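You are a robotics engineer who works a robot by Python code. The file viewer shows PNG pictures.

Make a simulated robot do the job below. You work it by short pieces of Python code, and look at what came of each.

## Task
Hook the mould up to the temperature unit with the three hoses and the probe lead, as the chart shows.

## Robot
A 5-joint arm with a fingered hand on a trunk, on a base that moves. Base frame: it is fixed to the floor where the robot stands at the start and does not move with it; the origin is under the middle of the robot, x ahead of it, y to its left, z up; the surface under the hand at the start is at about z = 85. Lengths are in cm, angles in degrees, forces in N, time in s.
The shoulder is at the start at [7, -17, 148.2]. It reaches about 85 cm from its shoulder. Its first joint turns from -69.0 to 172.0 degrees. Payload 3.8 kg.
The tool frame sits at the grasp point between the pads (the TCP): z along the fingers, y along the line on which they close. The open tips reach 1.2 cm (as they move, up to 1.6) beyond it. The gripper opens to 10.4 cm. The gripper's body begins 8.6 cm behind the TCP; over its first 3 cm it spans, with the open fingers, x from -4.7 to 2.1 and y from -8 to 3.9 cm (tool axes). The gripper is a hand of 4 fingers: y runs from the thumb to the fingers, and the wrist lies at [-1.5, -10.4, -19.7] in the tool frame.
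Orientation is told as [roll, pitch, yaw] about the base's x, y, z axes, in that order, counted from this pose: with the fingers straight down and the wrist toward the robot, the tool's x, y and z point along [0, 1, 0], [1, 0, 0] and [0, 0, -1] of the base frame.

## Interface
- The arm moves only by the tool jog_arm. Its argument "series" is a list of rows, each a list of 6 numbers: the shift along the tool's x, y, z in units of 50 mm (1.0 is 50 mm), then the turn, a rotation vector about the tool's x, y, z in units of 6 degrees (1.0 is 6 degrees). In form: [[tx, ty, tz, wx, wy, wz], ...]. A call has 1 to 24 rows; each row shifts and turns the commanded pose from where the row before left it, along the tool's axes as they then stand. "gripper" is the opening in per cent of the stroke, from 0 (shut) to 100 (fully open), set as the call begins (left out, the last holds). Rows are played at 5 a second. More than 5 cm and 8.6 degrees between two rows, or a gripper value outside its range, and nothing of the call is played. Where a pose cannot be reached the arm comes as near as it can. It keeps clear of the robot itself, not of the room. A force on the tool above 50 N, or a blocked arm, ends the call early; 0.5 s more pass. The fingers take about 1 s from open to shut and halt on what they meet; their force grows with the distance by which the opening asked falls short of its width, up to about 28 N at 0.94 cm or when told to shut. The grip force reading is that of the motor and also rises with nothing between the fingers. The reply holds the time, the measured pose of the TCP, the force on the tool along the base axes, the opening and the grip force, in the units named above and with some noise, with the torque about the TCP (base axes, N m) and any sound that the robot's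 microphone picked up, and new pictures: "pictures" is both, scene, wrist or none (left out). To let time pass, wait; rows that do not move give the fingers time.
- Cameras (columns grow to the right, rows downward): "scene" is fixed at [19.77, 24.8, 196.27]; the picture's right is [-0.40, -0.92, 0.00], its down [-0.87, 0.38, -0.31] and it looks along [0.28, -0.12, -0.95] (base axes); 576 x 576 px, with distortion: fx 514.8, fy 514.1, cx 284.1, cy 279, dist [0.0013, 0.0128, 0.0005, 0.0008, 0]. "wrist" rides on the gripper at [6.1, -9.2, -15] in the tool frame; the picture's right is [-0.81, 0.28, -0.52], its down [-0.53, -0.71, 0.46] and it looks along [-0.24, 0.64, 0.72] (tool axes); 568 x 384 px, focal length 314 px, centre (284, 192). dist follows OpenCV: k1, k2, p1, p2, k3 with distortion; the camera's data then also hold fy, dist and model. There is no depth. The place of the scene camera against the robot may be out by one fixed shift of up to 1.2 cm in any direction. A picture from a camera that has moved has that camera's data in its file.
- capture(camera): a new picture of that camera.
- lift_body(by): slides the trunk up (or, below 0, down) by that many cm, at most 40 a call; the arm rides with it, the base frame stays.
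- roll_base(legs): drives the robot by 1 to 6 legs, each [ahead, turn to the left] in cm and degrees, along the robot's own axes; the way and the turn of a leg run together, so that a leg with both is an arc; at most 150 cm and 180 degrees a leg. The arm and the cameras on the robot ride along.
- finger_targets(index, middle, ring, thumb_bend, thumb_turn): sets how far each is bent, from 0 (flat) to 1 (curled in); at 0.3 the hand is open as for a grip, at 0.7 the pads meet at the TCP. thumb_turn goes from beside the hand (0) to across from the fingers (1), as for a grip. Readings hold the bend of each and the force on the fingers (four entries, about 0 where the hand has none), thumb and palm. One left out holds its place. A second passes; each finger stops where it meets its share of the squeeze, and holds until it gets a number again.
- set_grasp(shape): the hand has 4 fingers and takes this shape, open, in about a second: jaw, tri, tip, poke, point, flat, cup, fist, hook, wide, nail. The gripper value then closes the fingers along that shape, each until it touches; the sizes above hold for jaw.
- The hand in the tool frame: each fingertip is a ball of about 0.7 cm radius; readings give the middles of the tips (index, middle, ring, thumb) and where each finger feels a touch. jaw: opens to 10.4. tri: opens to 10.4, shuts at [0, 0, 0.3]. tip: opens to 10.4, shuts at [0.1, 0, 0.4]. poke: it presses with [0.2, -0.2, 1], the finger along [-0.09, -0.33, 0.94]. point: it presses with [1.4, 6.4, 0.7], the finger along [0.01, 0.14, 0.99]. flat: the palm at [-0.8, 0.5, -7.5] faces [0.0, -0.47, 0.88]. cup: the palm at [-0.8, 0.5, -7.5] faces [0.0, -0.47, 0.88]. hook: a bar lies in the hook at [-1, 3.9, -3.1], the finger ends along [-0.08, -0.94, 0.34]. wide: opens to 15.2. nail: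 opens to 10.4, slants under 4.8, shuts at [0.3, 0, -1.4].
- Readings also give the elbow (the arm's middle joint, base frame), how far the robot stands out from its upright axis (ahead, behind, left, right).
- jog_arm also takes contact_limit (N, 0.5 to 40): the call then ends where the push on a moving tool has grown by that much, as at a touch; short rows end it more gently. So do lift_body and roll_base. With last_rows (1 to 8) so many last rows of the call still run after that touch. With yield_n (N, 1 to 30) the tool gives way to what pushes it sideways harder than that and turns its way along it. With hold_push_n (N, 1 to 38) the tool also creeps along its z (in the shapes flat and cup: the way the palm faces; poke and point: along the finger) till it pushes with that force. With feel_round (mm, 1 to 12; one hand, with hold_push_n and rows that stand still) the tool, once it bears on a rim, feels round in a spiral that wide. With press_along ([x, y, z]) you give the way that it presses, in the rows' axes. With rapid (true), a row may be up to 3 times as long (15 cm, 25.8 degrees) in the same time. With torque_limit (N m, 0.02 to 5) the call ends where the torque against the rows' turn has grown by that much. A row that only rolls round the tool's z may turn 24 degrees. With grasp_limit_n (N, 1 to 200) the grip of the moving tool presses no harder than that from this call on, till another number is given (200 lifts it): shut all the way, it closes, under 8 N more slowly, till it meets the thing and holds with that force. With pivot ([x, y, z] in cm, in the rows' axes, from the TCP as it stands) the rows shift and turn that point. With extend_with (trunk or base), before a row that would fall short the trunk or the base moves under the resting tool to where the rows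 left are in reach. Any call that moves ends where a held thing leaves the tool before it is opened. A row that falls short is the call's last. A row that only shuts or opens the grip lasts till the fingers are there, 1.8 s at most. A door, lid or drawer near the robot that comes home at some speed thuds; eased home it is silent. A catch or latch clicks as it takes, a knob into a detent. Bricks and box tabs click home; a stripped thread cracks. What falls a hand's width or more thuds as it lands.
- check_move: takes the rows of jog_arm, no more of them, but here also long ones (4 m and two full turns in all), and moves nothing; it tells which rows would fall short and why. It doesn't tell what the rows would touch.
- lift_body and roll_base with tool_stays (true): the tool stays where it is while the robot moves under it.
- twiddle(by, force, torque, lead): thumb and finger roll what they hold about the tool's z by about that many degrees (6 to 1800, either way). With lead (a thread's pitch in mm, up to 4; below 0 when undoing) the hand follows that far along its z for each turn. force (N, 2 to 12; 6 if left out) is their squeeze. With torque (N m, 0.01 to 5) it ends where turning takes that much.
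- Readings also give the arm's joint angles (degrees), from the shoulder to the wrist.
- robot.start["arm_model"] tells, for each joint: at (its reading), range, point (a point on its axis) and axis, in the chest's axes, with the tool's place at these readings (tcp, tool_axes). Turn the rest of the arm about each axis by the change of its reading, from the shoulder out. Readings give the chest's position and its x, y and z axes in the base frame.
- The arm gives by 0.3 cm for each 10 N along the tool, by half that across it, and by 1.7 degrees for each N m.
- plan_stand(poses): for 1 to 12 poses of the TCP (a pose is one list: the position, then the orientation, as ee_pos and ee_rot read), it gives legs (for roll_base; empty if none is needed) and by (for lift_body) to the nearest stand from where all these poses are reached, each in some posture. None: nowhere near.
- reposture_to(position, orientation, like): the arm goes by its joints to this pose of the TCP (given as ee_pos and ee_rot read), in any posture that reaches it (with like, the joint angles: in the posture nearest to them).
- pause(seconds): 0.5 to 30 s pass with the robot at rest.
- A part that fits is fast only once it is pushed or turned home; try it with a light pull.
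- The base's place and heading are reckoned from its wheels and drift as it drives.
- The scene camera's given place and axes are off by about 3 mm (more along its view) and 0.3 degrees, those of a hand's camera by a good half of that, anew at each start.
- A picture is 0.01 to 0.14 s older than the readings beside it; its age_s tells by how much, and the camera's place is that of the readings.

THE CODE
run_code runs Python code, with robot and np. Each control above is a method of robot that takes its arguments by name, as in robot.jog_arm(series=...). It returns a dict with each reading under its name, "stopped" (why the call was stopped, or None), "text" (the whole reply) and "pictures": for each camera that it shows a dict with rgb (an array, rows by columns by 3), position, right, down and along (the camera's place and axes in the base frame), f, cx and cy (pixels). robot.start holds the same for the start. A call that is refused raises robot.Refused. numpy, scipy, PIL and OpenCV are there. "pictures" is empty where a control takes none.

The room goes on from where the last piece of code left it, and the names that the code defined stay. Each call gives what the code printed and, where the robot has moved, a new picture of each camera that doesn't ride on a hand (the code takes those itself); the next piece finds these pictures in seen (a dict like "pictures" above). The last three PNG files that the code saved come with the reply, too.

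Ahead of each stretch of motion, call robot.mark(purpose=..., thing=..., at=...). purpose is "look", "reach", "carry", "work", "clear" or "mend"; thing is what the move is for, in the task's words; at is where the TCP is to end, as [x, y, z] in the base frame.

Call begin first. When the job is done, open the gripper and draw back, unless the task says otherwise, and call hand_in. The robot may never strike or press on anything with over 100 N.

Request:
begin()

```text
The code runs in /workdir/runs/start0.
time_s: 0.0
ee_pos: [49.81, -32.79, 115.37]
ee_rot: [0.0, 0.0, -0.1]
force: [0.1, -0.1, -0.3]
torque: [0.03, -0.04, 0.03]
finger_gap: 10.35
gripper_force: 0.1
shape: jaw
bend: [0.3, 0.3, 0.3, 0.3, 0.97]
finger forces: [0.0, 0.0, 0.0, 0.1, 0.0, 0.1]
fingertips: [[0.61, 5.84, 0.3], [-1.11, 5.93, 0.39], [-2.88, 5.85, 0.0], [-0.03, -5.9, 0.28]]
joint angles: [-53.0, 136.2, 0.0, 114.4, 0.0, -24.3, 136.2]
elbow: [28.37, -40.19, 160.82]
trunk travel left (down, up): [-93.4, 0.6]
robot x, y, heading: [-0.23, 0.16, 0.0]
stands out: [57.5, 27.2, 30.9, 48.1]
chest position: [-0.03, -0.02, 148.17]
chest axes: [[1.0, 0.0, -0.0001], [0.0, 1.0, 0.0002], [0.0001, -0.0002, 1.0]]
at 0 s; pictures: scene
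```

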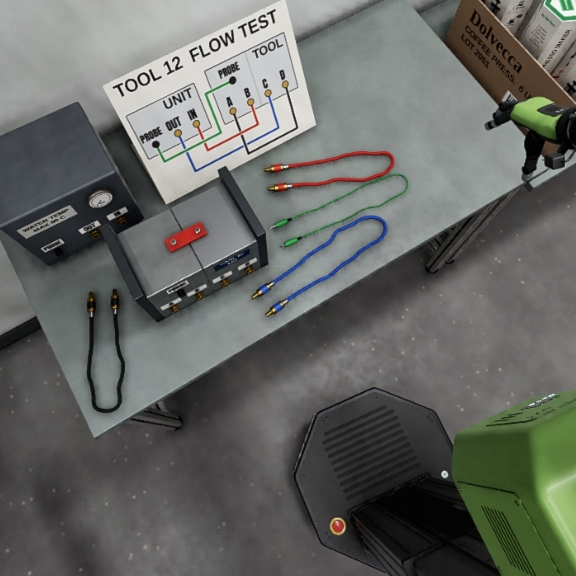

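```python
from PIL import Image
import cv2, json
print({k:(v if k!='pictures' else None) for k,v in robot.start.items()})
p=robot.start['pictures']['scene']
print({k:v for k,v in p.items() if k!='rgb'})
r=robot.capture(camera='scene'); S0=r['pictures']['scene']
w=robot.capture(camera='wrist'); W0=w['pictures']['wrist']
print({k:v for k,v in W0.items() if k!='rgb'})
def crop(im,x0,y0,x1,y1,s,name):
    a=im[y0:y1,x0:x1]
    a=cv2.resize(a,None,fx=s,fy=s,interpolation=cv2.INTER_CUBIC)
    Image.fromarray(a).save(name)
crop(S0['rgb'],90,0,330,210,5,'a.png')
crop(S0['rgb'],0,150,300,350,4,'b.png')
Image.fromarray(W0['rgb']).save('c.png')
```

```text
{'stopped': None, 'text': 'time_s: 0.0\nee_pos: [49.81, -32.79, 115.37]\nee_rot: [0.0, 0.0, -0.1]\nforce: [0.1, -0.1, -0.3]\ntorque: [0.03, -0.04, 0.03]\nfinger_gap: 10.35\ngripper_force: 0.1\nshape: jaw\nbend: [0.3, 0.3, 0.3, 0.3, 0.97]\nfinger forces: [0.0, 0.0, 0.0, 0.1, 0.0, 0.1]\nfingertips: [[0.61, 5.84, 0.3], [-1.11, 5.93, 0.39], [-2.88, 5.85, 0.0], [-0.03, -5.9, 0.28]]\njoint angles: [-53.0, 136.2, 0.0, 114.4, 0.0, -24.3, 136.2]\nelbow: [28.37, -40.19, 160.82]\ntrunk travel left (down, up): [-93.4, 0.6]\nrobot x, y, heading: [-0.23, 0.16, 0.0]\nstands out: [57.5, 27.2, 30.9, 48.1]\nchest position: [-0.03, -0.02, 148.17]\nchest axes: [[1.0, 0.0, -0.0001], [0.0, 1.0, 0.0002], [0.0001, -0.0002, 1.0]]', 'time_s': 0.0, 'ee_pos': [49.81, -32.79, 115.37], 'ee_rot': [0.0, 0.0, -0.1], 'force': [0.1, -0.1, -0.3], 'torque': [0.03, -0.04, 0.03], 'finger_gap': 10.35, 'gripper_force': 0.1, 'shape': 'jaw', 'bend': [0.3, 0.3, 0.3, 0.3, 0.97], 'finger forces': [0.0, 0.0, 0.0, 0.1, 0.0, 0.1], 'fingertips': [[0.61, 5.84, 0.3], [-1.11, 5.93, 0.39], [-2.88, 5.85, 0.0], [-0.03, -5.9, 0.28]], 'joint angles': [-53.0, 136.2, 0.0, 114.4, 0.0, -24.3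, 136.2], 'elbow': [28.37, -40.19, 160.82], 'trunk travel left (down, up)': [-93.4, 0.6], 'robot x, y, heading': [-0.23, 0.16, 0.0], 'stands out': [57.5, 27.2, 30.9, 48.1], 'chest position': [-0.03, -0.02, 148.17], 'chest axes': [[1.0, 0.0, -0.0001], [0.0, 1.0, 0.0002], [0.0001, -0.0002, 1.0]], 'pictures': None, 'arm_model': {'at': [-53.0, 136.19, 0.0, 114.36, 0.0, -24.35, 136.19], 'range': [[-66.0, 170.0], [-23.0, 147.0], [0.0, 0.0], [2.0, 144.0], [0.0, 0.0], [-115.0, 115.0], [-172.0, 172.0]], 'point': [[6.99, -10.01, 0.01], [6.99, -16.92, 0.01], [12.86, -23.97, 4.44], [28.34, -40.43, 12.4], [33.45, -39.71, 4.37], [39.44, -34.21, -13.11], [42.75, -34.21, -17.5]], 'axis': [[0.0, -1.0, 0.0002], [-0.6019, 0.0002, 0.7986], [0.0, 0.0, 0.0], [0.5528, 0.7217, 0.4165], [0.0, 0.0, 0.0], [0.5528, 0.7217, 0.4165], [0.6018, -0.0001, -0.7986]], 'slides': [False, False, False, False, False, False, False], 'tcp': [49.88, -32.71, -32.83], 'tool_axes': [[-0.0001, 1.0, -0.0002], [1.0, 0.0001, 0.0], [0.0, -0.0002, -1.0]]}}
{'position': array([ 19.77,  24.8 , 196.27]), 'right': array([-0.397 , -0.9178,  0.    ]), 'down': array([-0.8727,  0.3775, -0.3095]), 'along': array([ 0.2841, -0.1229, -0.9509]), 'f': 514.8, 'cx': 284.1, 'cy': 279.0, 'fy': 514.1, 'dist': array([0.0013, 0.0128, 0.0005, 0.0008, 0.    ]), 'model': 'radial', 'age_s': 0.057}
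{'position': array([ 40.88, -26.66, 130.42]), 'right': array([ 0.2766, -0.8104,  0.5165]), 'down': array([-0.7133, -0.5332, -0.4548]), 'along': array([ 0.644 , -0.2426, -0.7256]), 'f': 314.5, 'cx': 284.0, 'cy': 192.0, 'age_s': 0.028}
at 0 s; pictures: a.png, b.png, c.png
```

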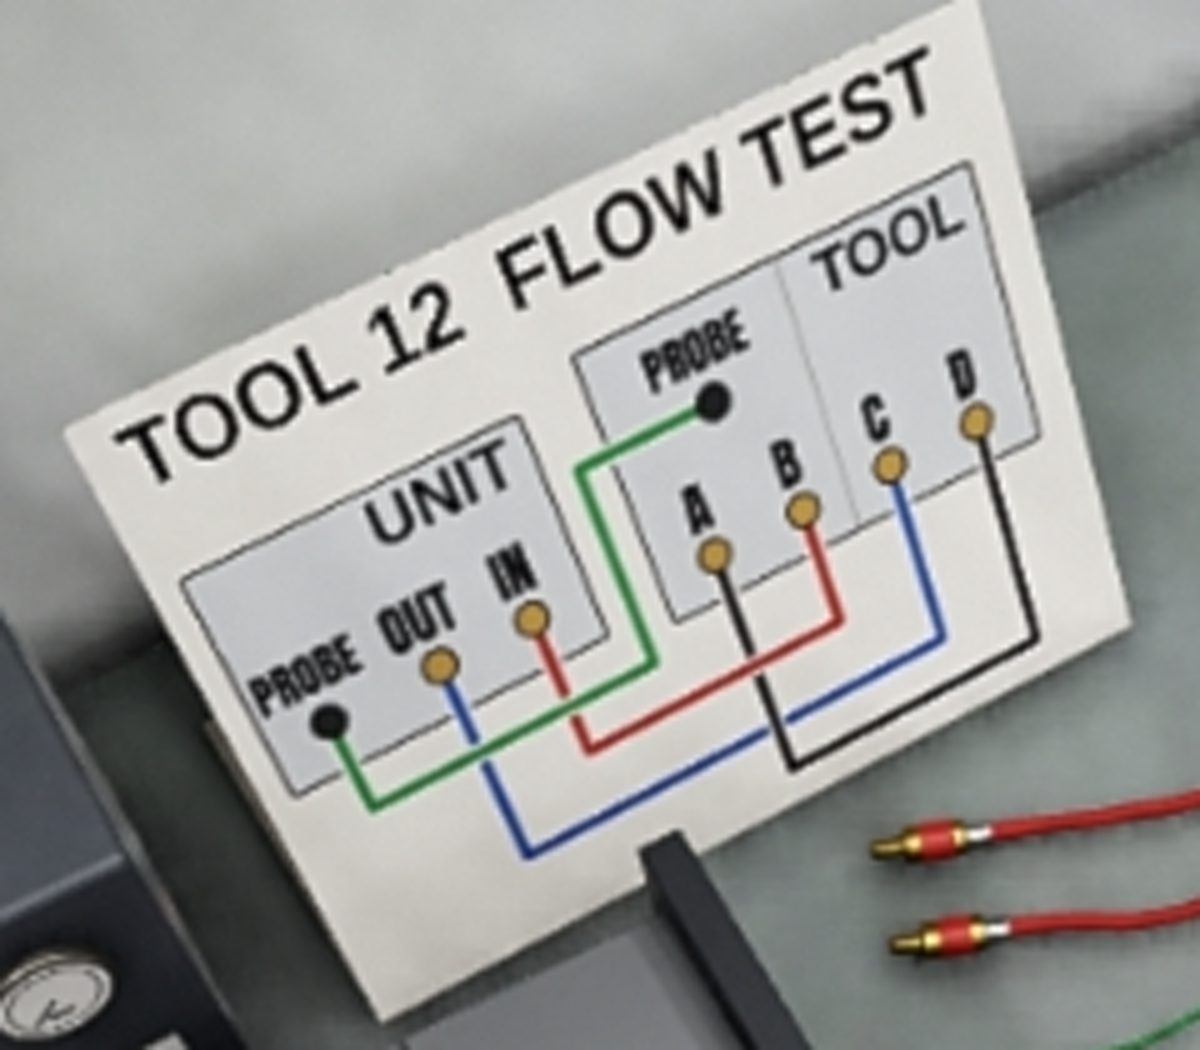

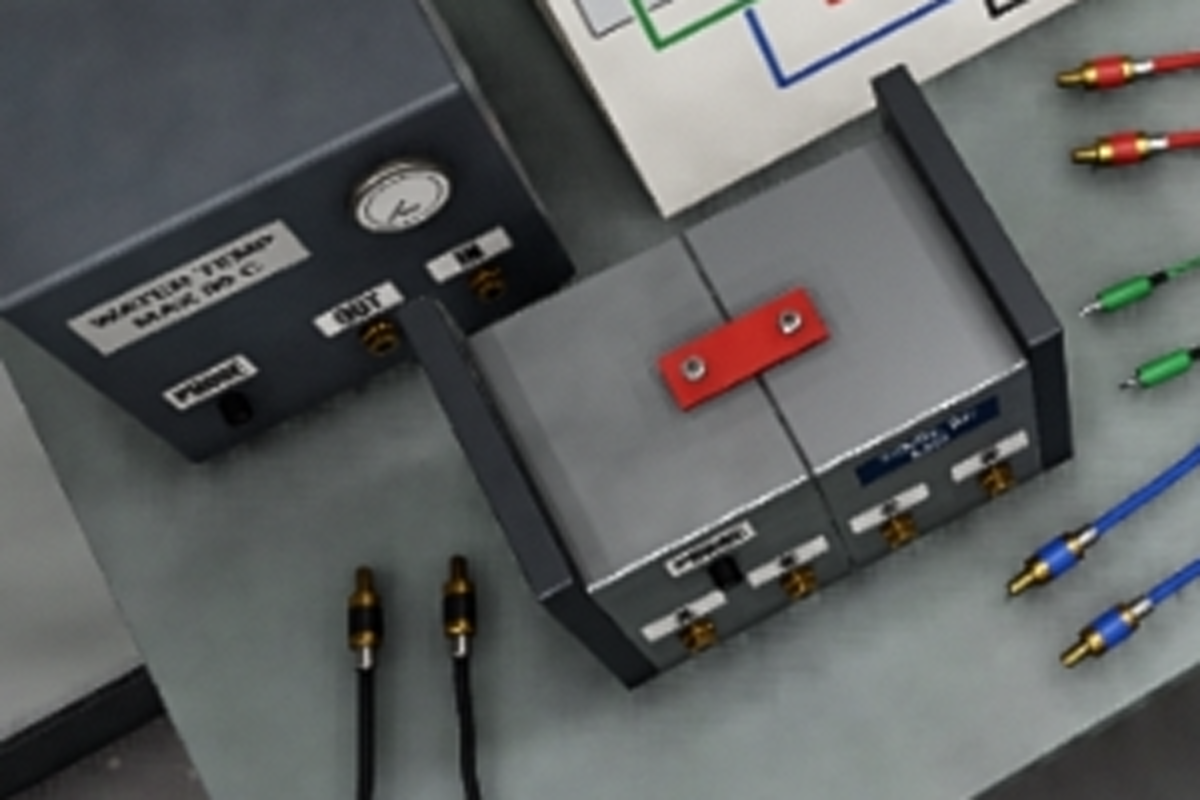

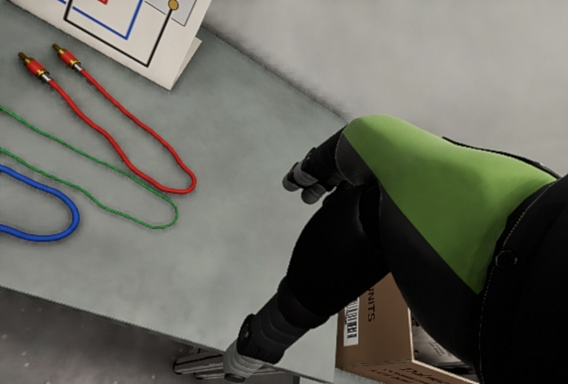

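```python
def camK(c):
    K=np.array([[c['f'],0,c['cx']],[0,c.get('fy',c['f']),c['cy']],[0,0,1.]])
    return K, np.array(c.get('dist',np.zeros(5)),float)
def camR(c):
    R=np.array([c['right'],c['down'],c['along']],float)
    u,s,vt=np.linalg.svd(R); return u@vt
def proj(c,P):
    P=np.atleast_2d(np.array(P,float)); K,d=camK(c)
    X=(P-np.array(c['position']))@camR(c).T
    x=X[:,0]/X[:,2]; y=X[:,1]/X[:,2]; r2=x*x+y*y
    k=1+d[0]*r2+d[1]*r2**2+d[4]*r2**3
    xd=x*k+2*d[2]*x*y+d[3]*(r2+2*x*x); yd=y*k+d[2]*(r2+2*y*y)+2*d[3]*x*y
    return np.stack([K[0,0]*xd+K[0,2],K[1,1]*yd+K[1,2]],1)
def ray(c,uv):
    K,d=camK(c)
    n=cv2.undistortPoints(np.array(uv,float).reshape(-1,1,2),K,d).reshape(-1,2)
    v=np.c_[n,np.ones(len(n))]@camR(c)
    return v/np.linalg.norm(v,axis=1,keepdims=True)
def back(c,uv,z):
    v=ray(c,uv); o=np.array(c['position'])
    return o+v*((z-o[2])/v[:,2])[:,None]
def backplane(c,uv,p0,n):
    v=ray(c,uv); o=np.array(c['position']); n=np.array(n,float)
    return o+v*(((np.array(p0)-o)@n)/(v@n))[:,None]
def tri(obs):
    A=np.zeros((3,3)); b=np.zeros(3)
    for c,uv in obs:
        v=ray(c,uv)[0]; M=np.eye(3)-np.outer(v,v); A+=M; b+=M@np.array(c['position'])
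    P=np.linalg.solve(A,b)
    return P,[np.round(proj(c,P)[0]-np.array(uv),1) for c,uv in obs]
def avgcap(cam,n=8):
    cs=[robot.capture(camera=cam)['pictures'][cam] for i in range(n)]
    c=dict(cs[-1]); c['rgb']=np.mean([x['rgb'].astype(float) for x in cs],0).round().astype(np.uint8)
    for k in ['position','right','down','along']:
        c[k]=np.mean([x[k] for x in cs],0)
    return c
def topview(c,z,x0,x1,y0,y1,s,name,grid=5,gamma=1.0):
    xs=np.arange(x1,x0,-1/s); ys=np.arange(y1,y0,-1/s)
    X,Y=np.meshgrid(xs,ys,indexing='ij')
    uv=proj(c,np.c_[X.ravel(),Y.ravel(),np.full(X.size,z)]).reshape(X.shape+(2,)).astype(np.float32)
    im=cv2.remap(c['rgb'],uv[...,0],uv[...,1],cv2.INTER_CUBIC)
    im=(255*(im/255.)**gamma).astype(np.uint8)
    ov=im.copy()
    for x in np.arange(np.ceil(x0/grid)*grid,x1,grid):
        r=int((x1-x)*s); cv2.line(ov,(0,r),(im.shape[1],r),(255,255,0),1); cv2.putText(im,'%g'%x,(2,r-2),0,0.45,(255,255,0),1)
    for y in np.arange(np.ceil(y0/grid)*grid,y1,grid):
        q=int((y1-y)*s); cv2.line(ov,(q,0),(q,im.shape[0]),(255,255,0),1); cv2.putText(im,'%g'%y,(q+2,12),0,0.45,(255,255,0),1)
    im=cv2.addWeighted(im,0.8,ov,0.2,0)
    Image.fromarray(im).save(name)
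def zoom(c,x0,y0,x1,y1,s,name,gamma=1.0,pts=None,tick=10):
    im=c['rgb']
    M=np.array([[1/s,0,x0],[0,1/s,y0]])
    a=cv2.warpAffine(im,M,(int((x1-x0)*s),int((y1-y0)*s)),flags=cv2.INTER_CUBIC|cv2.WARP_INVERSE_MAP)
    a=(255*(a/255.)**gamma).astype(np.uint8)
    for x in range(int(np.ceil(x0/tick)*tick),int(x1),tick):
        cv2.line(a,(int((x-x0)*s),0),(int((x-x0)*s),8),(255,255,0),1); cv2.putText(a,str(x),(int((x-x0)*s)+2,20),0,0.4,(255,255,0),1)
    for y in range(int(np.ceil(y0/tick)*tick),int(y1),tick):
        cv2.line(a,(0,int((y-y0)*s)),(8,int((y-y0)*s)),(255,255,0),1); cv2.putText(a,str(y),(10,int((y-y0)*s)+4),0,0.4,(255,255,0),1)
    if pts is not None:
        for u,v in proj(c,pts):
            cv2.drawMarker(a,(int(round((u-x0)*s)),int(round((v-y0)*s))),(0,255,255),cv2.MARKER_CROSS,9,1)
    if name: Image.fromarray(a).save(name)
    return a
S0=avgcap('scene',12); W0=avgcap('wrist',8)
topview(S0,85,25,105,-45,75,11,'a.png')
zoom(S0,130,230,280,330,9,'b.png',0.7)
zoom(S0,20,180,150,280,10,'c.png',0.7)
print(robot.capture(camera='scene')['text'][-200:])
```

```text
taken
at 0 s; pictures: a.png, b.png, c.png
```

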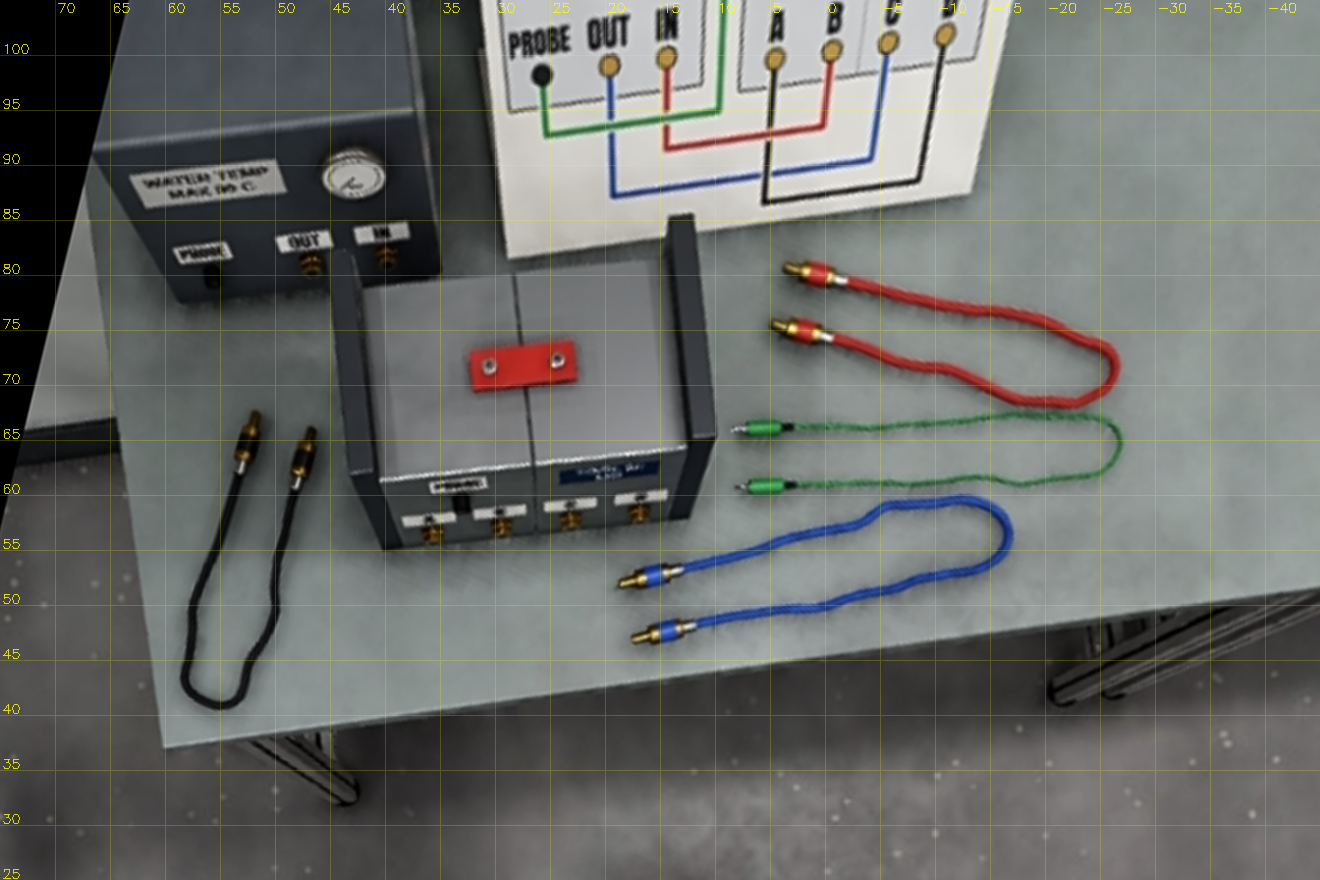

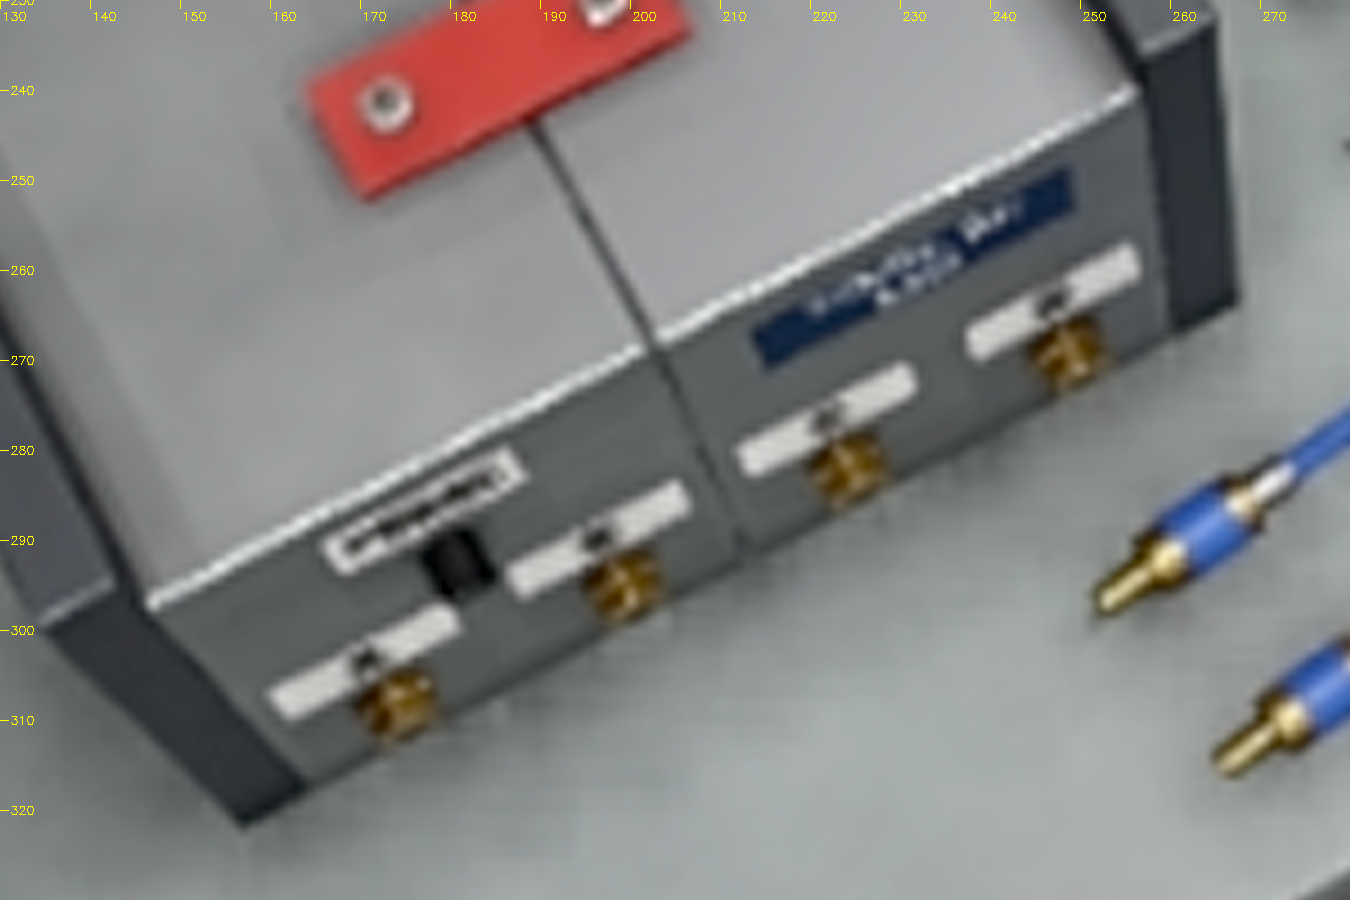

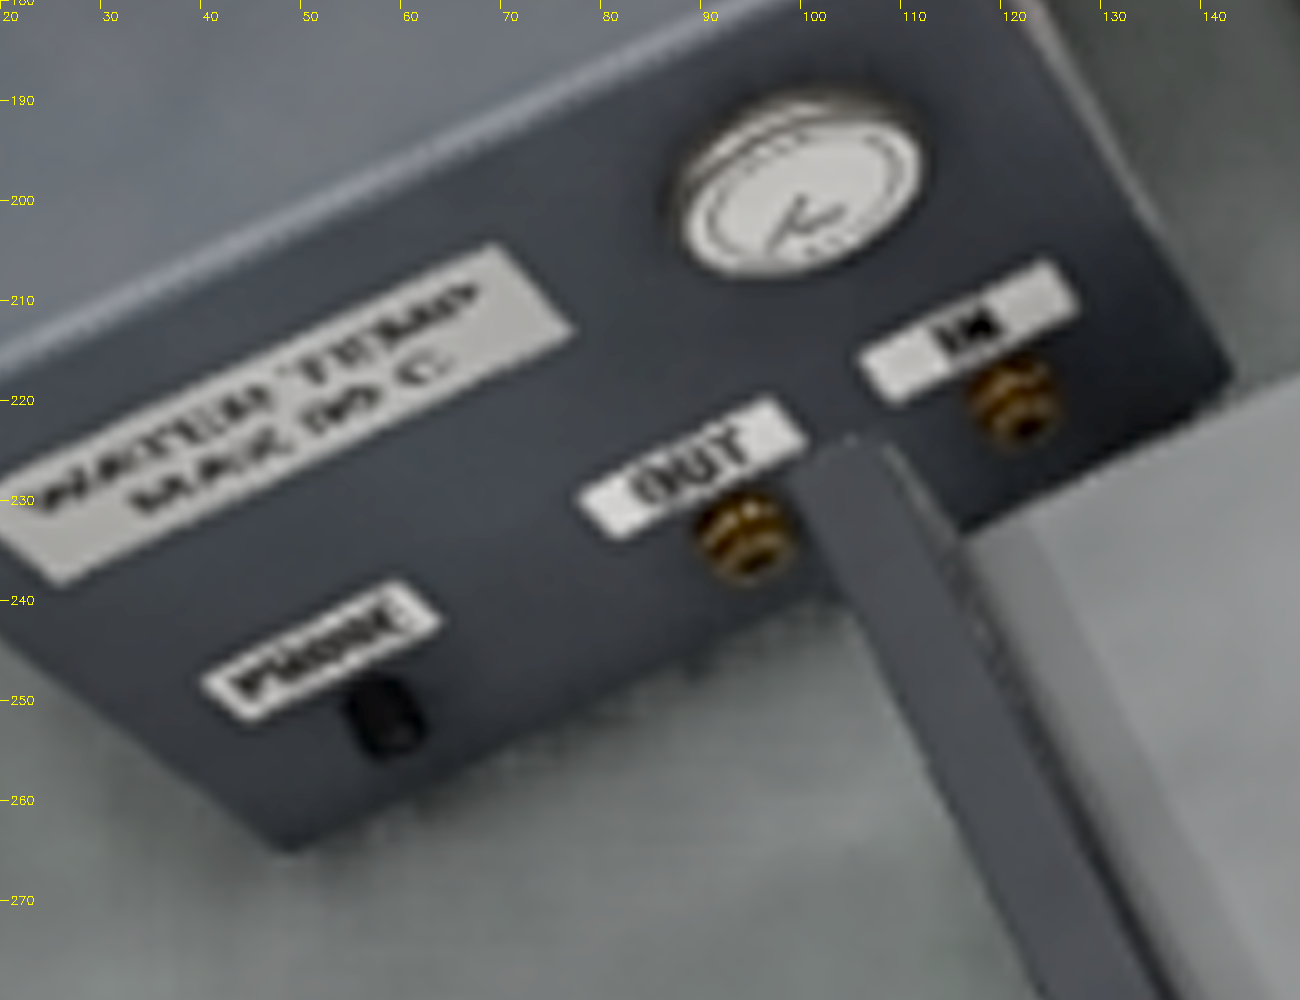

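```python
np.set_printoptions(precision=2,suppress=True,linewidth=160)
def height(c,uvb,uvt,z0=85):
    B=back(c,uvb,z0)[0]
    zs=np.arange(z0,z0+40,0.05)
    e=np.linalg.norm(proj(c,np.c_[np.full(len(zs),B[0]),np.full(len(zs),B[1]),zs])-np.array(uvt),axis=1)
    return B,zs[e.argmin()],e.min()
print(height(S0,(157,322),(134.3,299.5)))
print(height(S0,(267.8,263.7),(265,231.5)))
print(height(S0,(48.7,265.3),(0,228)))
print(height(S0,(143.3,217.5),(115,171)))
zoom(S0,0,80,160,280,6,'a.png',0.7)
zoom(S0,190,150,310,280,8,'b.png',0.7)
zoom(W0,0,20,130,170,7,'c.png',0.8)
```

```text
(array([54.99, 40.22, 85.  ]), np.float64(103.24999999999896), np.float64(0.2055101660246051))
(array([57.89, 12.39, 85.  ]), np.float64(103.59999999999894), np.float64(0.08548116259088939))
(array([77.5 , 58.66, 85.  ]), np.float64(106.1999999999988), np.float64(0.07295215026181366))
(array([80.31, 34.92, 85.  ]), np.float64(106.59999999999877), np.float64(0.2786241975567114))
at 0 s; pictures: a.png, b.png, c.png
```

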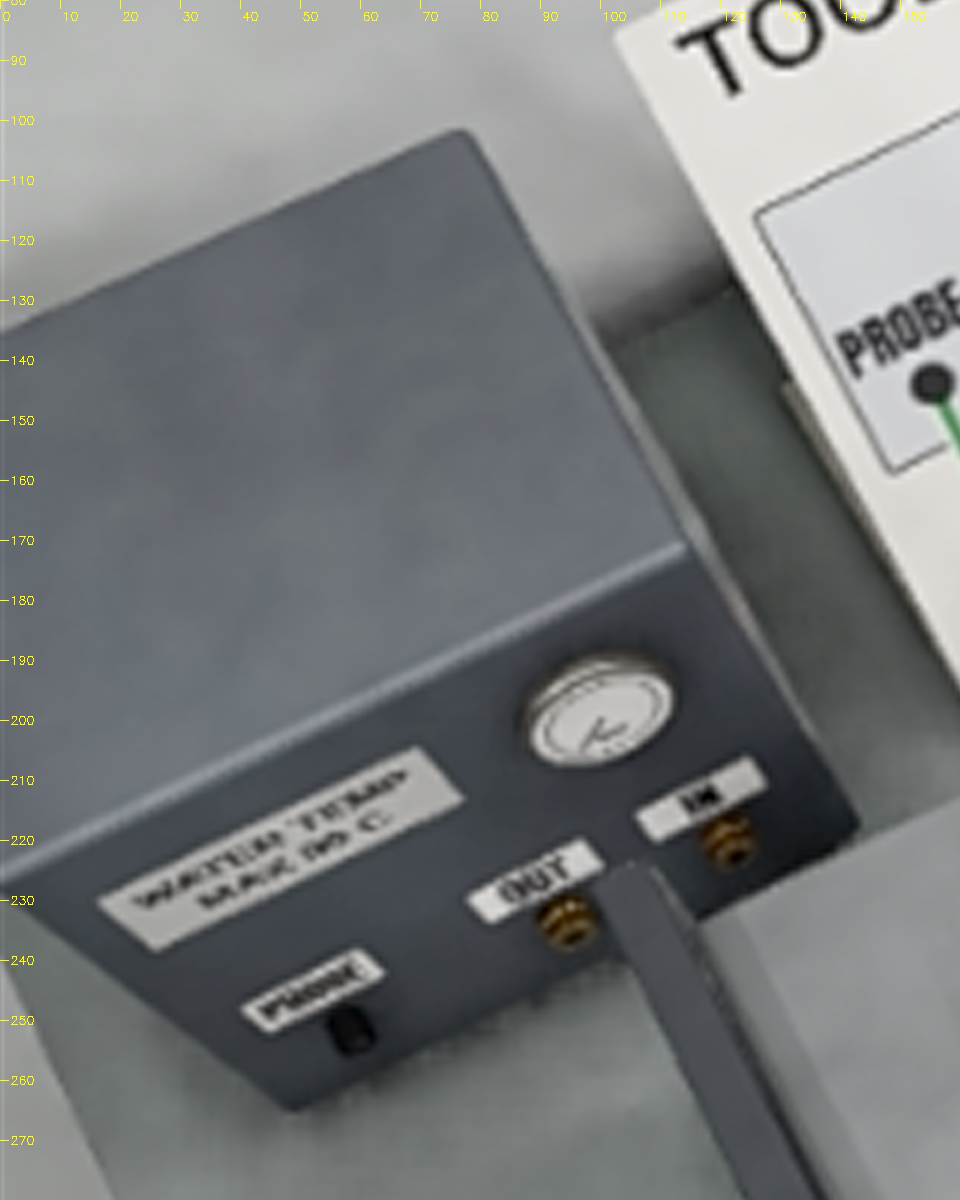

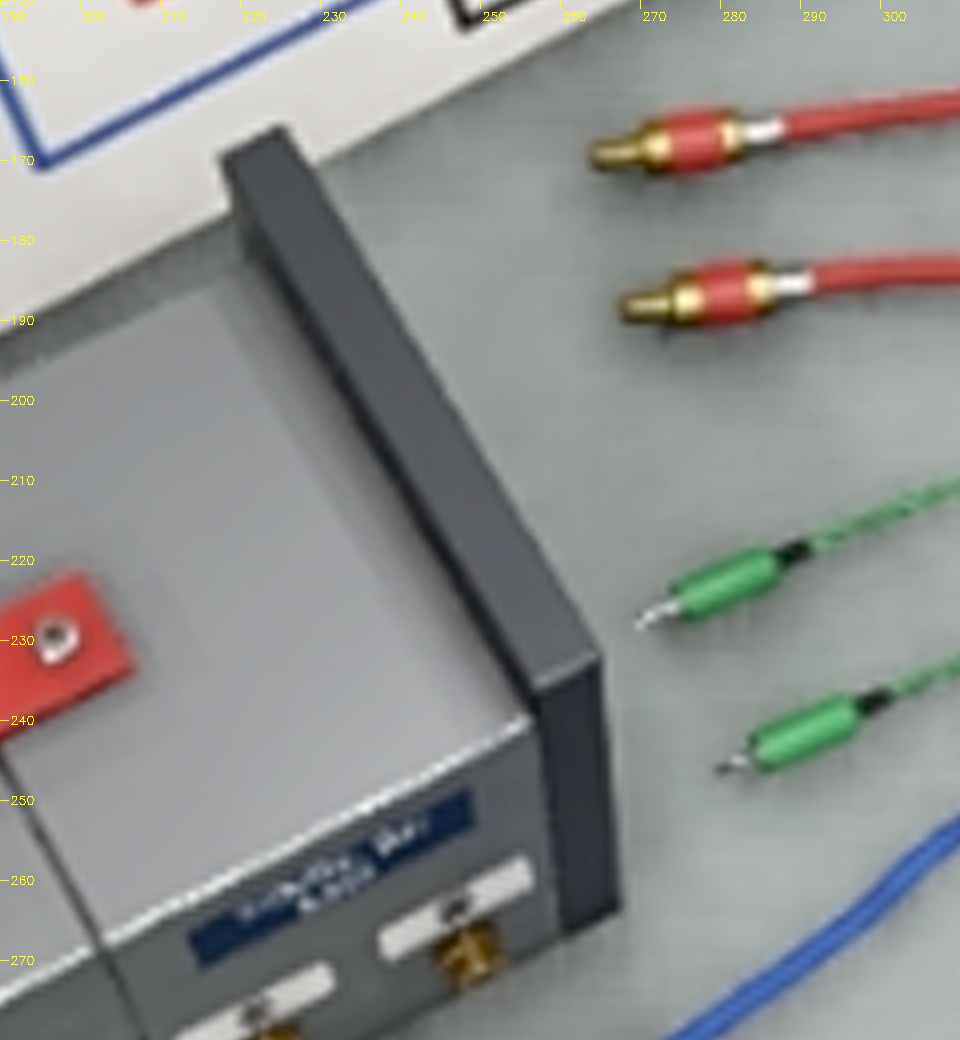

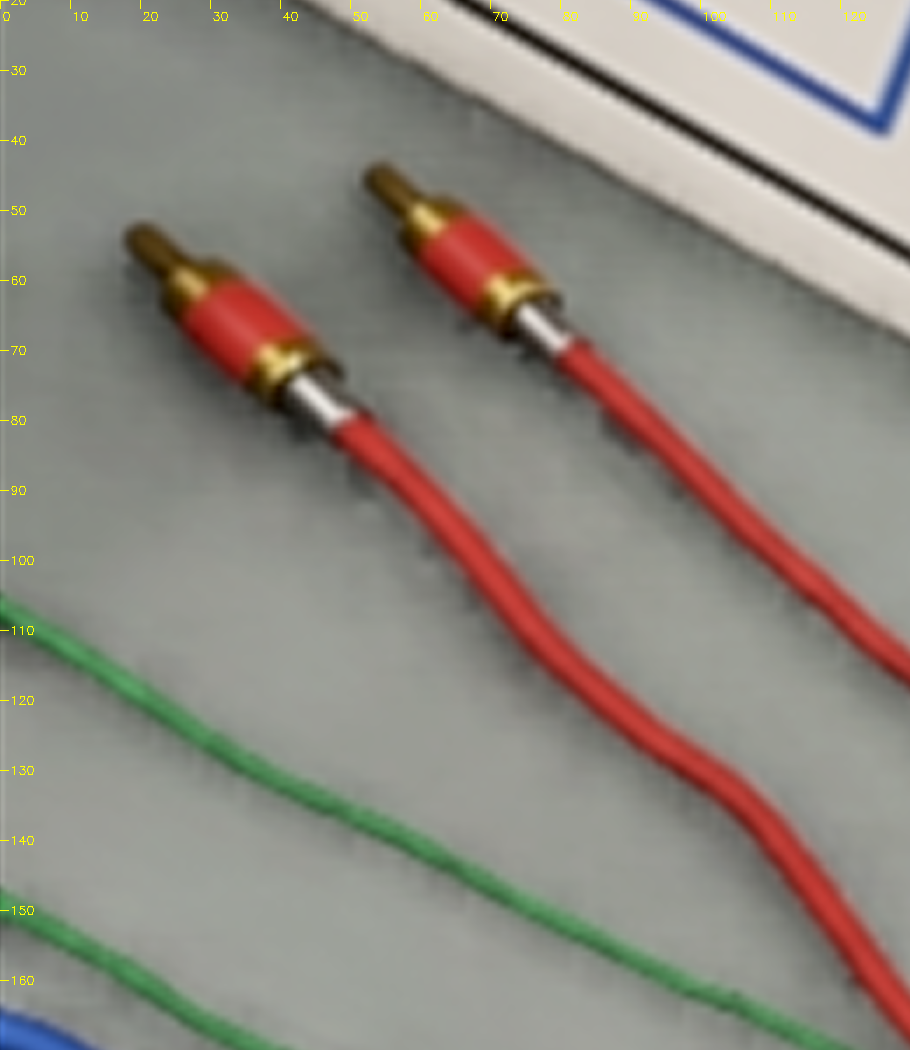

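```python
print('plate tops'); print(back(S0,[(134.3,299.5),(142.7,295),(108.5,224),(100.5,226.5),(265,231.5),(257,236),(225.5,165.5),(217.3,169.7)],103.4))
print('unit top'); print(back(S0,[(0,228),(115,171),(77,101.5)],106.4))
# unit face
u0=np.array([77.5,58.66,85]);u1=np.array([80.31,34.92,85]); t=(u0-u1)/np.linalg.norm(u0-u1); nU=np.array([t[1],-t[0],0]); print('unit yaw',np.degrees(np.arctan2(nU[1],nU[0])))
for off in (0.5,1.0,1.5):
    print(off,backplane(S0,[(58.7,253),(95,235.8),(122.3,222.8)],u0-nU*off,nU))
m0=np.array([54.99,40.22,85]);m1=np.array([57.89,12.39,85]); t=(m0-m1)/np.linalg.norm(m0-m1); nM=np.array([t[1],-t[0],0]); print('mould yaw',np.degrees(np.arctan2(nM[1],nM[0])))
for off in (0.5,1.0,1.5):
    print(off,backplane(S0,[(174.5,310),(199.7,296.7),(224.7,283.7),(249,271),(181.5,294.5)],m0-nM*off,nM))
print(backplane(S0,[(146.5,297),(256,240.3)],m0,nM))
# red plugs triangulation
print(tri([(S0,(264,169.3)),(W0,(53.3,44.8))]))
print(tri([(S0,(267.8,188.5)),(W0,(19.3,53.7))]))
print(tri([(S0,(287.8,165.8)),(W0,(80.3,69.6))]))
print(tri([(S0,(291.5,185.2)),(W0,(49.2,80.3))]))
print(tri([(S0,(277.7,167.7)),(W0,(66.5,57.2))]))
print(tri([(S0,(281.3,186.7)),(W0,(33.7,66.7))]))
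print('table edge',back(S0,[(95,437),(523,183),(405,0)],85))
```

```text
plate tops
[[ 54.95  40.16 103.4 ]
 [ 55.16  38.44 103.4 ]
 [ 71.69  39.97 103.4 ]
 [ 71.8   41.57 103.4 ]
 [ 57.98  12.34 103.4 ]
 [ 57.72  14.14 103.4 ]
 [ 74.71  14.1  103.4 ]
 [ 74.47  15.98 103.4 ]]
unit top
[[ 77.37  58.59 106.4 ]
 [ 80.44  34.89 106.4 ]
 [ 99.11  37.16 106.4 ]]
unit yaw 6.750442314298988
0.5 [[77.47 54.67 88.82]
 [78.48 46.11 88.41]
 [79.27 39.48 88.11]]
1.0 [[76.99 54.42 89.71]
 [78.   45.93 89.29]
 [78.78 39.36 89.  ]]
1.5 [[76.52 54.18 90.59]
 [77.52 45.75 90.18]
 [78.29 39.24 89.89]]
mould yaw 5.948984585568759
0.5 [[54.99 35.42 88.23]
 [55.62 29.36 88.27]
 [56.25 23.27 88.19]
 [56.88 17.24 88.15]
 [55.31 32.34 94.99]]
1.0 [[54.5  35.28 89.72]
 [55.12 29.3  89.76]
 [55.75 23.29 89.68]
 [56.37 17.34 89.65]
 [54.82 32.23 96.39]]
1.5 [[54.01 35.13 91.22]
 [54.63 29.24 91.26]
 [55.24 23.31 91.18]
 [55.85 17.45 91.14]
 [54.32 32.13 97.8 ]]
[[ 55.2   38.17 101.54]
 [ 57.67  14.47 101.63]]
(array([80.5 ,  3.86, 85.2 ]), [array([0.1, 1. ]), array([ 1.4, -0.8])])
(array([75.25,  5.04, 85.29]), [array([0.1, 1.1]), array([ 1.5, -1. ])])
(array([78.91, -1.77, 85.53]), [array([0., 1.]), array([ 1.3, -0.8])])
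(array([73.8 , -0.53, 85.46]), [array([0.1, 0.7]), array([ 1. , -0.7])])
(array([79.23,  0.76, 85.87]), [array([0., 1.]), array([ 1.3, -0.8])])
(array([74.13,  1.99, 85.92]), [array([0.1, 0.9]), array([ 1.3, -0.9])])
table edge [[ 37.    59.92  85.  ]
 [ 52.54 -52.23  85.  ]
 [114.12 -52.26  85.  ]]
at 0 s; pictures: none, as the robot has not moved
```

```python
from scipy.spatial.transform import Rotation as Rot
from scipy.optimize import least_squares
AM=robot.start['arm_model']
JI=[0,1,3,5,6]
Q0=np.array(AM['at'])[JI]; PT=np.array(AM['point'])[JI]; AX=np.array(AM['axis'])[JI]; AX/=np.linalg.norm(AX,axis=1,keepdims=True)
RNG=np.array(AM['range'])[JI]
TCP0=np.array(AM['tcp']); RT0=np.array(AM['tool_axes']).T
RB0=np.array([[0,1,0],[1,0,0],[0,0,-1.]]).T
def rv(a,ang):
    c,s=np.cos(ang),np.sin(ang); K=np.array([[0,-a[2],a[1]],[a[2],0,-a[0]],[-a[1],a[0],0]])
    return np.eye(3)+s*K+(1-c)*K@K
def Rz(d): return rv([0,0,1],np.radians(d))
def Ry(d): return rv([0,1,0],np.radians(d))
def Rx(d): return rv([1,0,0],np.radians(d))
def fk(q,base=(0,0,0),h=148.17,full=False):
    R=np.eye(3); t=np.zeros(3); pts=[]
    for i in range(5):
        pts.append(R@PT[i]+t)
        Ri=rv(AX[i],np.radians(q[i]-Q0[i])); t=t+R@(PT[i]-Ri@PT[i]); R=R@Ri
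    B=Rz(base[2]); o=np.array([base[0],base[1],h])
    p=B@(R@TCP0+t)+o; Rt=B@R@RT0
    if full: return p,Rt,np.array([B@x+o for x in pts])
    return p,Rt
def rpy2R(e): return Rot.from_euler('xyz',e,degrees=True).as_matrix()@RB0
def R2rpy(R): return Rot.from_matrix(R@RB0.T).as_euler('xyz',degrees=True)
print(fk(Q0,full=True))
print(fk([0,0,0,0,0],h=0,full=True))
for rows in ([[0,0,1,0,0,0]]*4,[[1,0,0,0,0,0]]*8,[[0,1,0,0,0,0]]*4,[[0,0,0,0,0,1]]*12,[[0,0,0,0,1,0]]*6,[[0,0,0,1,0,0]]*6):
    r=robot.check_move(series=rows); print(rows[0],r['text'])
print(back(S0,[(0,349),(38,331)],0))
zoom(S0,470,60,576,200,8,'a.png',0.7)
```

```text
(array([ 49.88, -32.71, 115.34]), array([[-0.,  1.,  0.],
       [ 1.,  0., -0.],
       [-0.,  0., -1.]]), array([[  6.99, -10.01, 148.18],
       [  6.99, -16.92, 148.18],
       [ 28.34, -40.43, 160.57],
       [ 39.44, -34.21, 135.06],
       [ 42.75, -34.21, 130.67]]))
(array([  3.46, -15.43, -84.33]), array([[ 0. ,  0.8, -0.6],
       [ 1. , -0. , -0. ],
       [-0. , -0.6, -0.8]]), array([[  6.99, -10.01,   0.01],
       [  6.99, -16.92,   0.01],
       [  9.95, -16.92, -33.95],
       [  6.99, -16.93, -62.3 ],
       [  6.99, -16.93, -67.8 ]]))
[0, 0, 1, 0, 0, 0] would fall short: row 1, 2, 3, 4 (row 1: the arm can't take that pose from this posture; short by 4.7 cm and 0.0 degrees; the last pose is in reach with the trunk moved by -20.0 cm; with extend_with the robot looks for a place from which the rows are in reach)
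fingertips at the last pose, as now bent (base frame): [[55.7, -32.1, 95.0], [55.8, -33.8, 94.9], [55.8, -35.5, 95.3], [44.0, -32.7, 95.1]]
[1, 0, 0, 0, 0, 0] would fall short: row 1, 2, 3, 4, 5, 6, 7, 8 (row 1: joint 2 at its end (1 is at the shoulder); short by 1.3 cm and 1.0 degrees; no clear posture reaches the last pose from here; with extend_with the robot looks for a place from which the rows are in reach)
fingertips at the last pose, as now bent (base frame): [[55.7, 7.9, 115.0], [55.8, 6.2, 114.9], [55.8, 4.5, 115.3], [44.0, 7.3, 115.1]]
[0, 1, 0, 0, 0, 0] would fall short: row 1, 2, 3, 4 (row 1: the arm can't take that pose from this posture; short by 3.8 cm and 0.0 degrees; no clear posture reaches the last pose from here; it does with the base 20.0 cm ahead and 0.0 to the left; it does with the tool turned by [-21.0, -21.0, 0.0] degrees about the base axes; with extend_with the robot looks for a place from which the rows are in reach)
fingertips at the last pose, as now bent (base frame): [[75.7, -32.1, 115.0], [75.8, -33.8, 114.9], [75.8, -35.5, 115.3], [64.0, -32.7, 115.1]]
[0, 0, 0, 0, 0, 1] would fall short: row 1, 2, 3, 4, 5, 6, 7, 8, 9, 10, 11, 12 (row 1: the arm can't take that pose from this posture; short by 0.1 cm and 5.0 degrees; no clear posture reaches the last pose from here; with extend_with the robot looks for a place from which the rows are in reach)
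fingertips at the last pose, as now bent (base frame): [[52.3, -38.1, 115.0], [50.7, -38.7, 114.9], [49.1, -39.2, 115.3], [48.1, -27.1, 115.1]]
[0, 0, 0, 0, 1, 0] would fall short: row 1, 2, 3, 4, 5, 6 (row 1: the arm can't take that pose from this posture; short by 0.1 cm and 5.0 degrees; the last pose is in reach with the trunk moved by -10.0 cm; with extend_with the robot looks for a place from which the rows are in reach)
fingertips at the last pose, as now bent (base frame): [[55.7, -32.1, 115.4], [55.8, -33.4, 114.3], [55.8, -35.0, 113.7], [44.0, -32.6, 115.1]]
[0, 0, 0, 1, 0, 0] would fall short: row 1, 2, 3, 4, 5, 6 (row 1: the arm can't take that pose from this posture; short by 0.2 cm and 5.0 degrees; no clear posture reaches the last pose from here; with extend_with the robot looks for a place from which the rows are in reach)
fingertips at the last pose, as now bent (base frame): [[54.4, -32.1, 111.7], [54.4, -33.8, 111.5], [54.7, -35.5, 111.8], [45.0, -32.7, 118.6]]
[[ 95.77 110.71   0.  ]
 [ 96.86  95.54   0.  ]]
at 0 s; pictures: scene, a.png
```

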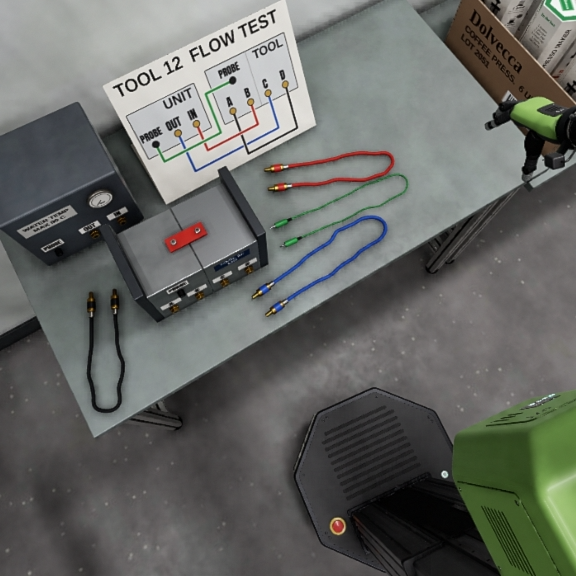

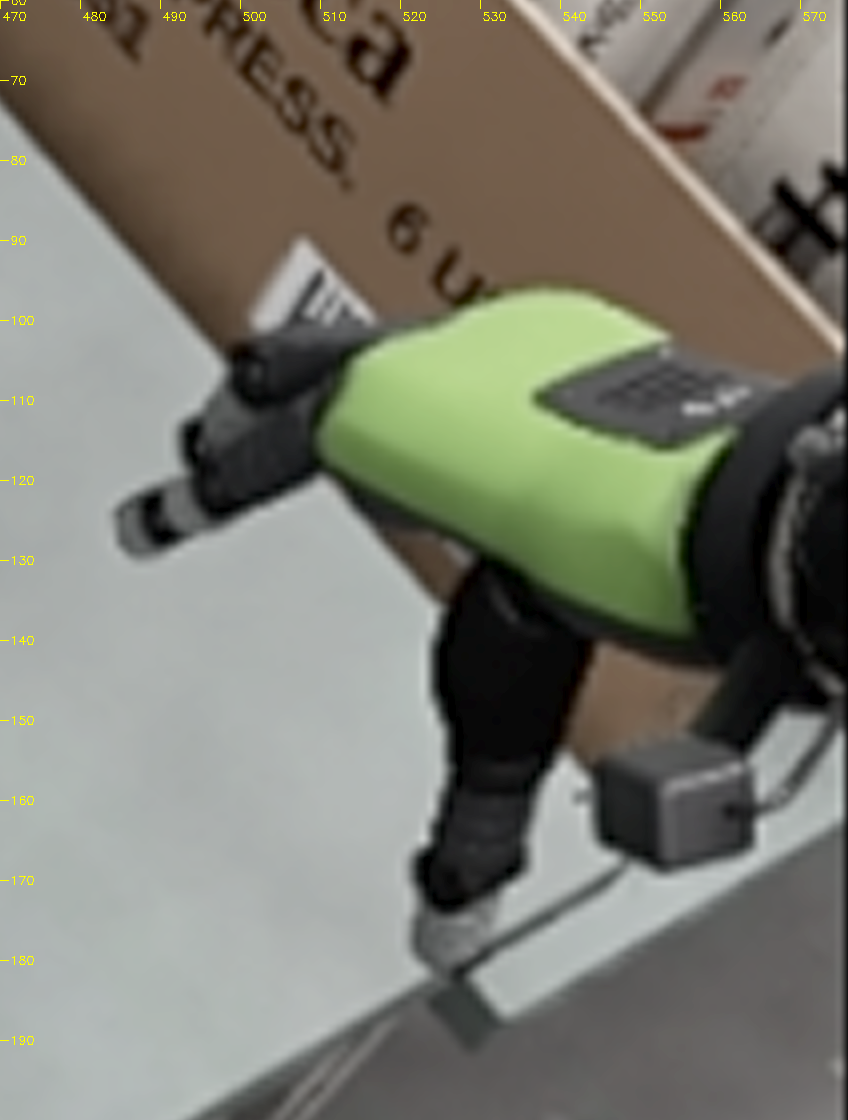

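```python
zoom(S0,80,370,220,460,8,'a.png',0.6)
zoom(S0,400,170,540,290,8,'b.png',0.6)
topview(S0,15,-45,70,-60,75,8,'c.png',10,0.6)
def rows_from(poses,p0,R0):
    rows=[]
    for p,R in poses:
        d=R0.T@(p-p0); w=Rot.from_matrix(R0.T@R).as_rotvec(degrees=True)
        rows.append([float(x) for x in np.r_[d/5,w/6]]); p0,R0=p,R
    return rows
p0,R0=fk(Q0)
for qt in ([-30,110,100,-40,120],[0,60,80,-60,30],[10,10,70,-80,0]):
    n=24
    poses=[fk(Q0+(np.array(qt)-Q0)*(i+1)/n) for i in range(n)]
    rows=rows_from(poses,p0,R0)
    print(np.abs(rows).max(0),poses[-1][0],R2rpy(poses[-1][1])); print(robot.check_move(series=rows)['text'])
for d in (0.02,0.05,0.1,0.2,0.4):
    print(d,robot.check_move(series=[[0,0,d,0,0,0]])['text'][:160])
for d in (0.1,0.2,0.4):
    print(d,robot.check_move(series=[[0,0,0,0,0,d]])['text'][:160])
```

```text
[0.19 0.16 0.15 0.31 0.09 0.22] [ 57.84 -55.6  132.25] [ -2.28 -36.43 -27.46]
every row is in reach
fingertips at the last pose, as now bent (base frame): [[62.4, -57.3, 135.4], [61.7, -58.9, 135.4], [60.7, -60.3, 135.8], [53.7, -53.5, 128.6]]
[0.55 0.33 0.31 0.7  0.54 0.28] [ 42.72 -70.21 113.89] [-42.52 -10.46 -29.52]
every row is in reach
fingertips at the last pose, as now bent (base frame): [[47.9, -72.9, 114.3], [47.2, -74.0, 115.3], [46.5, -74.7, 116.8], [37.6, -67.5, 112.6]]
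[1.12 0.5  0.44 0.89 0.61 1.3 ] [ 39.55 -27.18  86.13] [-12.25  36.22  -9.07]
every row is in reach
fingertips at the last pose, as now bent (base frame): [[44.0, -27.4, 82.3], [44.0, -29.1, 82.5], [44.2, -30.7, 83.1], [34.7, -26.5, 89.4]]
0.02 every row is in reach
fingertips at the last pose, as now bent (base frame): [[55.7, -32.1, 114.9], [55.8, -33.8, 114.8], [55.8, -35.5, 115.2], [44.0, -32.7, 11
0.05 every row is in reach
fingertips at the last pose, as now bent (base frame): [[55.7, -32.1, 114.8], [55.8, -33.8, 114.7], [55.8, -35.5, 115.1], [44.0, -32.7, 11
0.1 every row is in reach
fingertips at the last pose, as now bent (base frame): [[55.7, -32.1, 114.5], [55.8, -33.8, 114.4], [55.8, -35.5, 114.8], [44.0, -32.7, 11
0.2 would fall short: row 1 (row 1: the arm can't take that pose from this posture; short by 0.7 cm and 0.0 degrees; no clear posture reaches the last pose from her
0.4 would fall short: row 1 (row 1: the arm can't take that pose from this posture; short by 1.7 cm and 0.0 degrees; no clear posture reaches the last pose from her
0.1 every row is in reach
fingertips at the last pose, as now bent (base frame): [[55.7, -32.2, 115.0], [55.8, -33.9, 114.9], [55.8, -35.6, 115.3], [44.0, -32.7, 11
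0.2 every row is in reach
fingertips at the last pose, as now bent (base frame): [[55.7, -32.3, 115.0], [55.8, -34.0, 114.9], [55.7, -35.7, 115.3], [44.0, -32.6, 11
0.4 every row is in reach
fingertips at the last pose, as now bent (base frame): [[55.7, -32.4, 115.0], [55.7, -34.1, 114.9], [55.7, -35.8, 115.3], [44.0, -32.5, 11
at 0 s; pictures: scene, a.png, b.png, c.png
```

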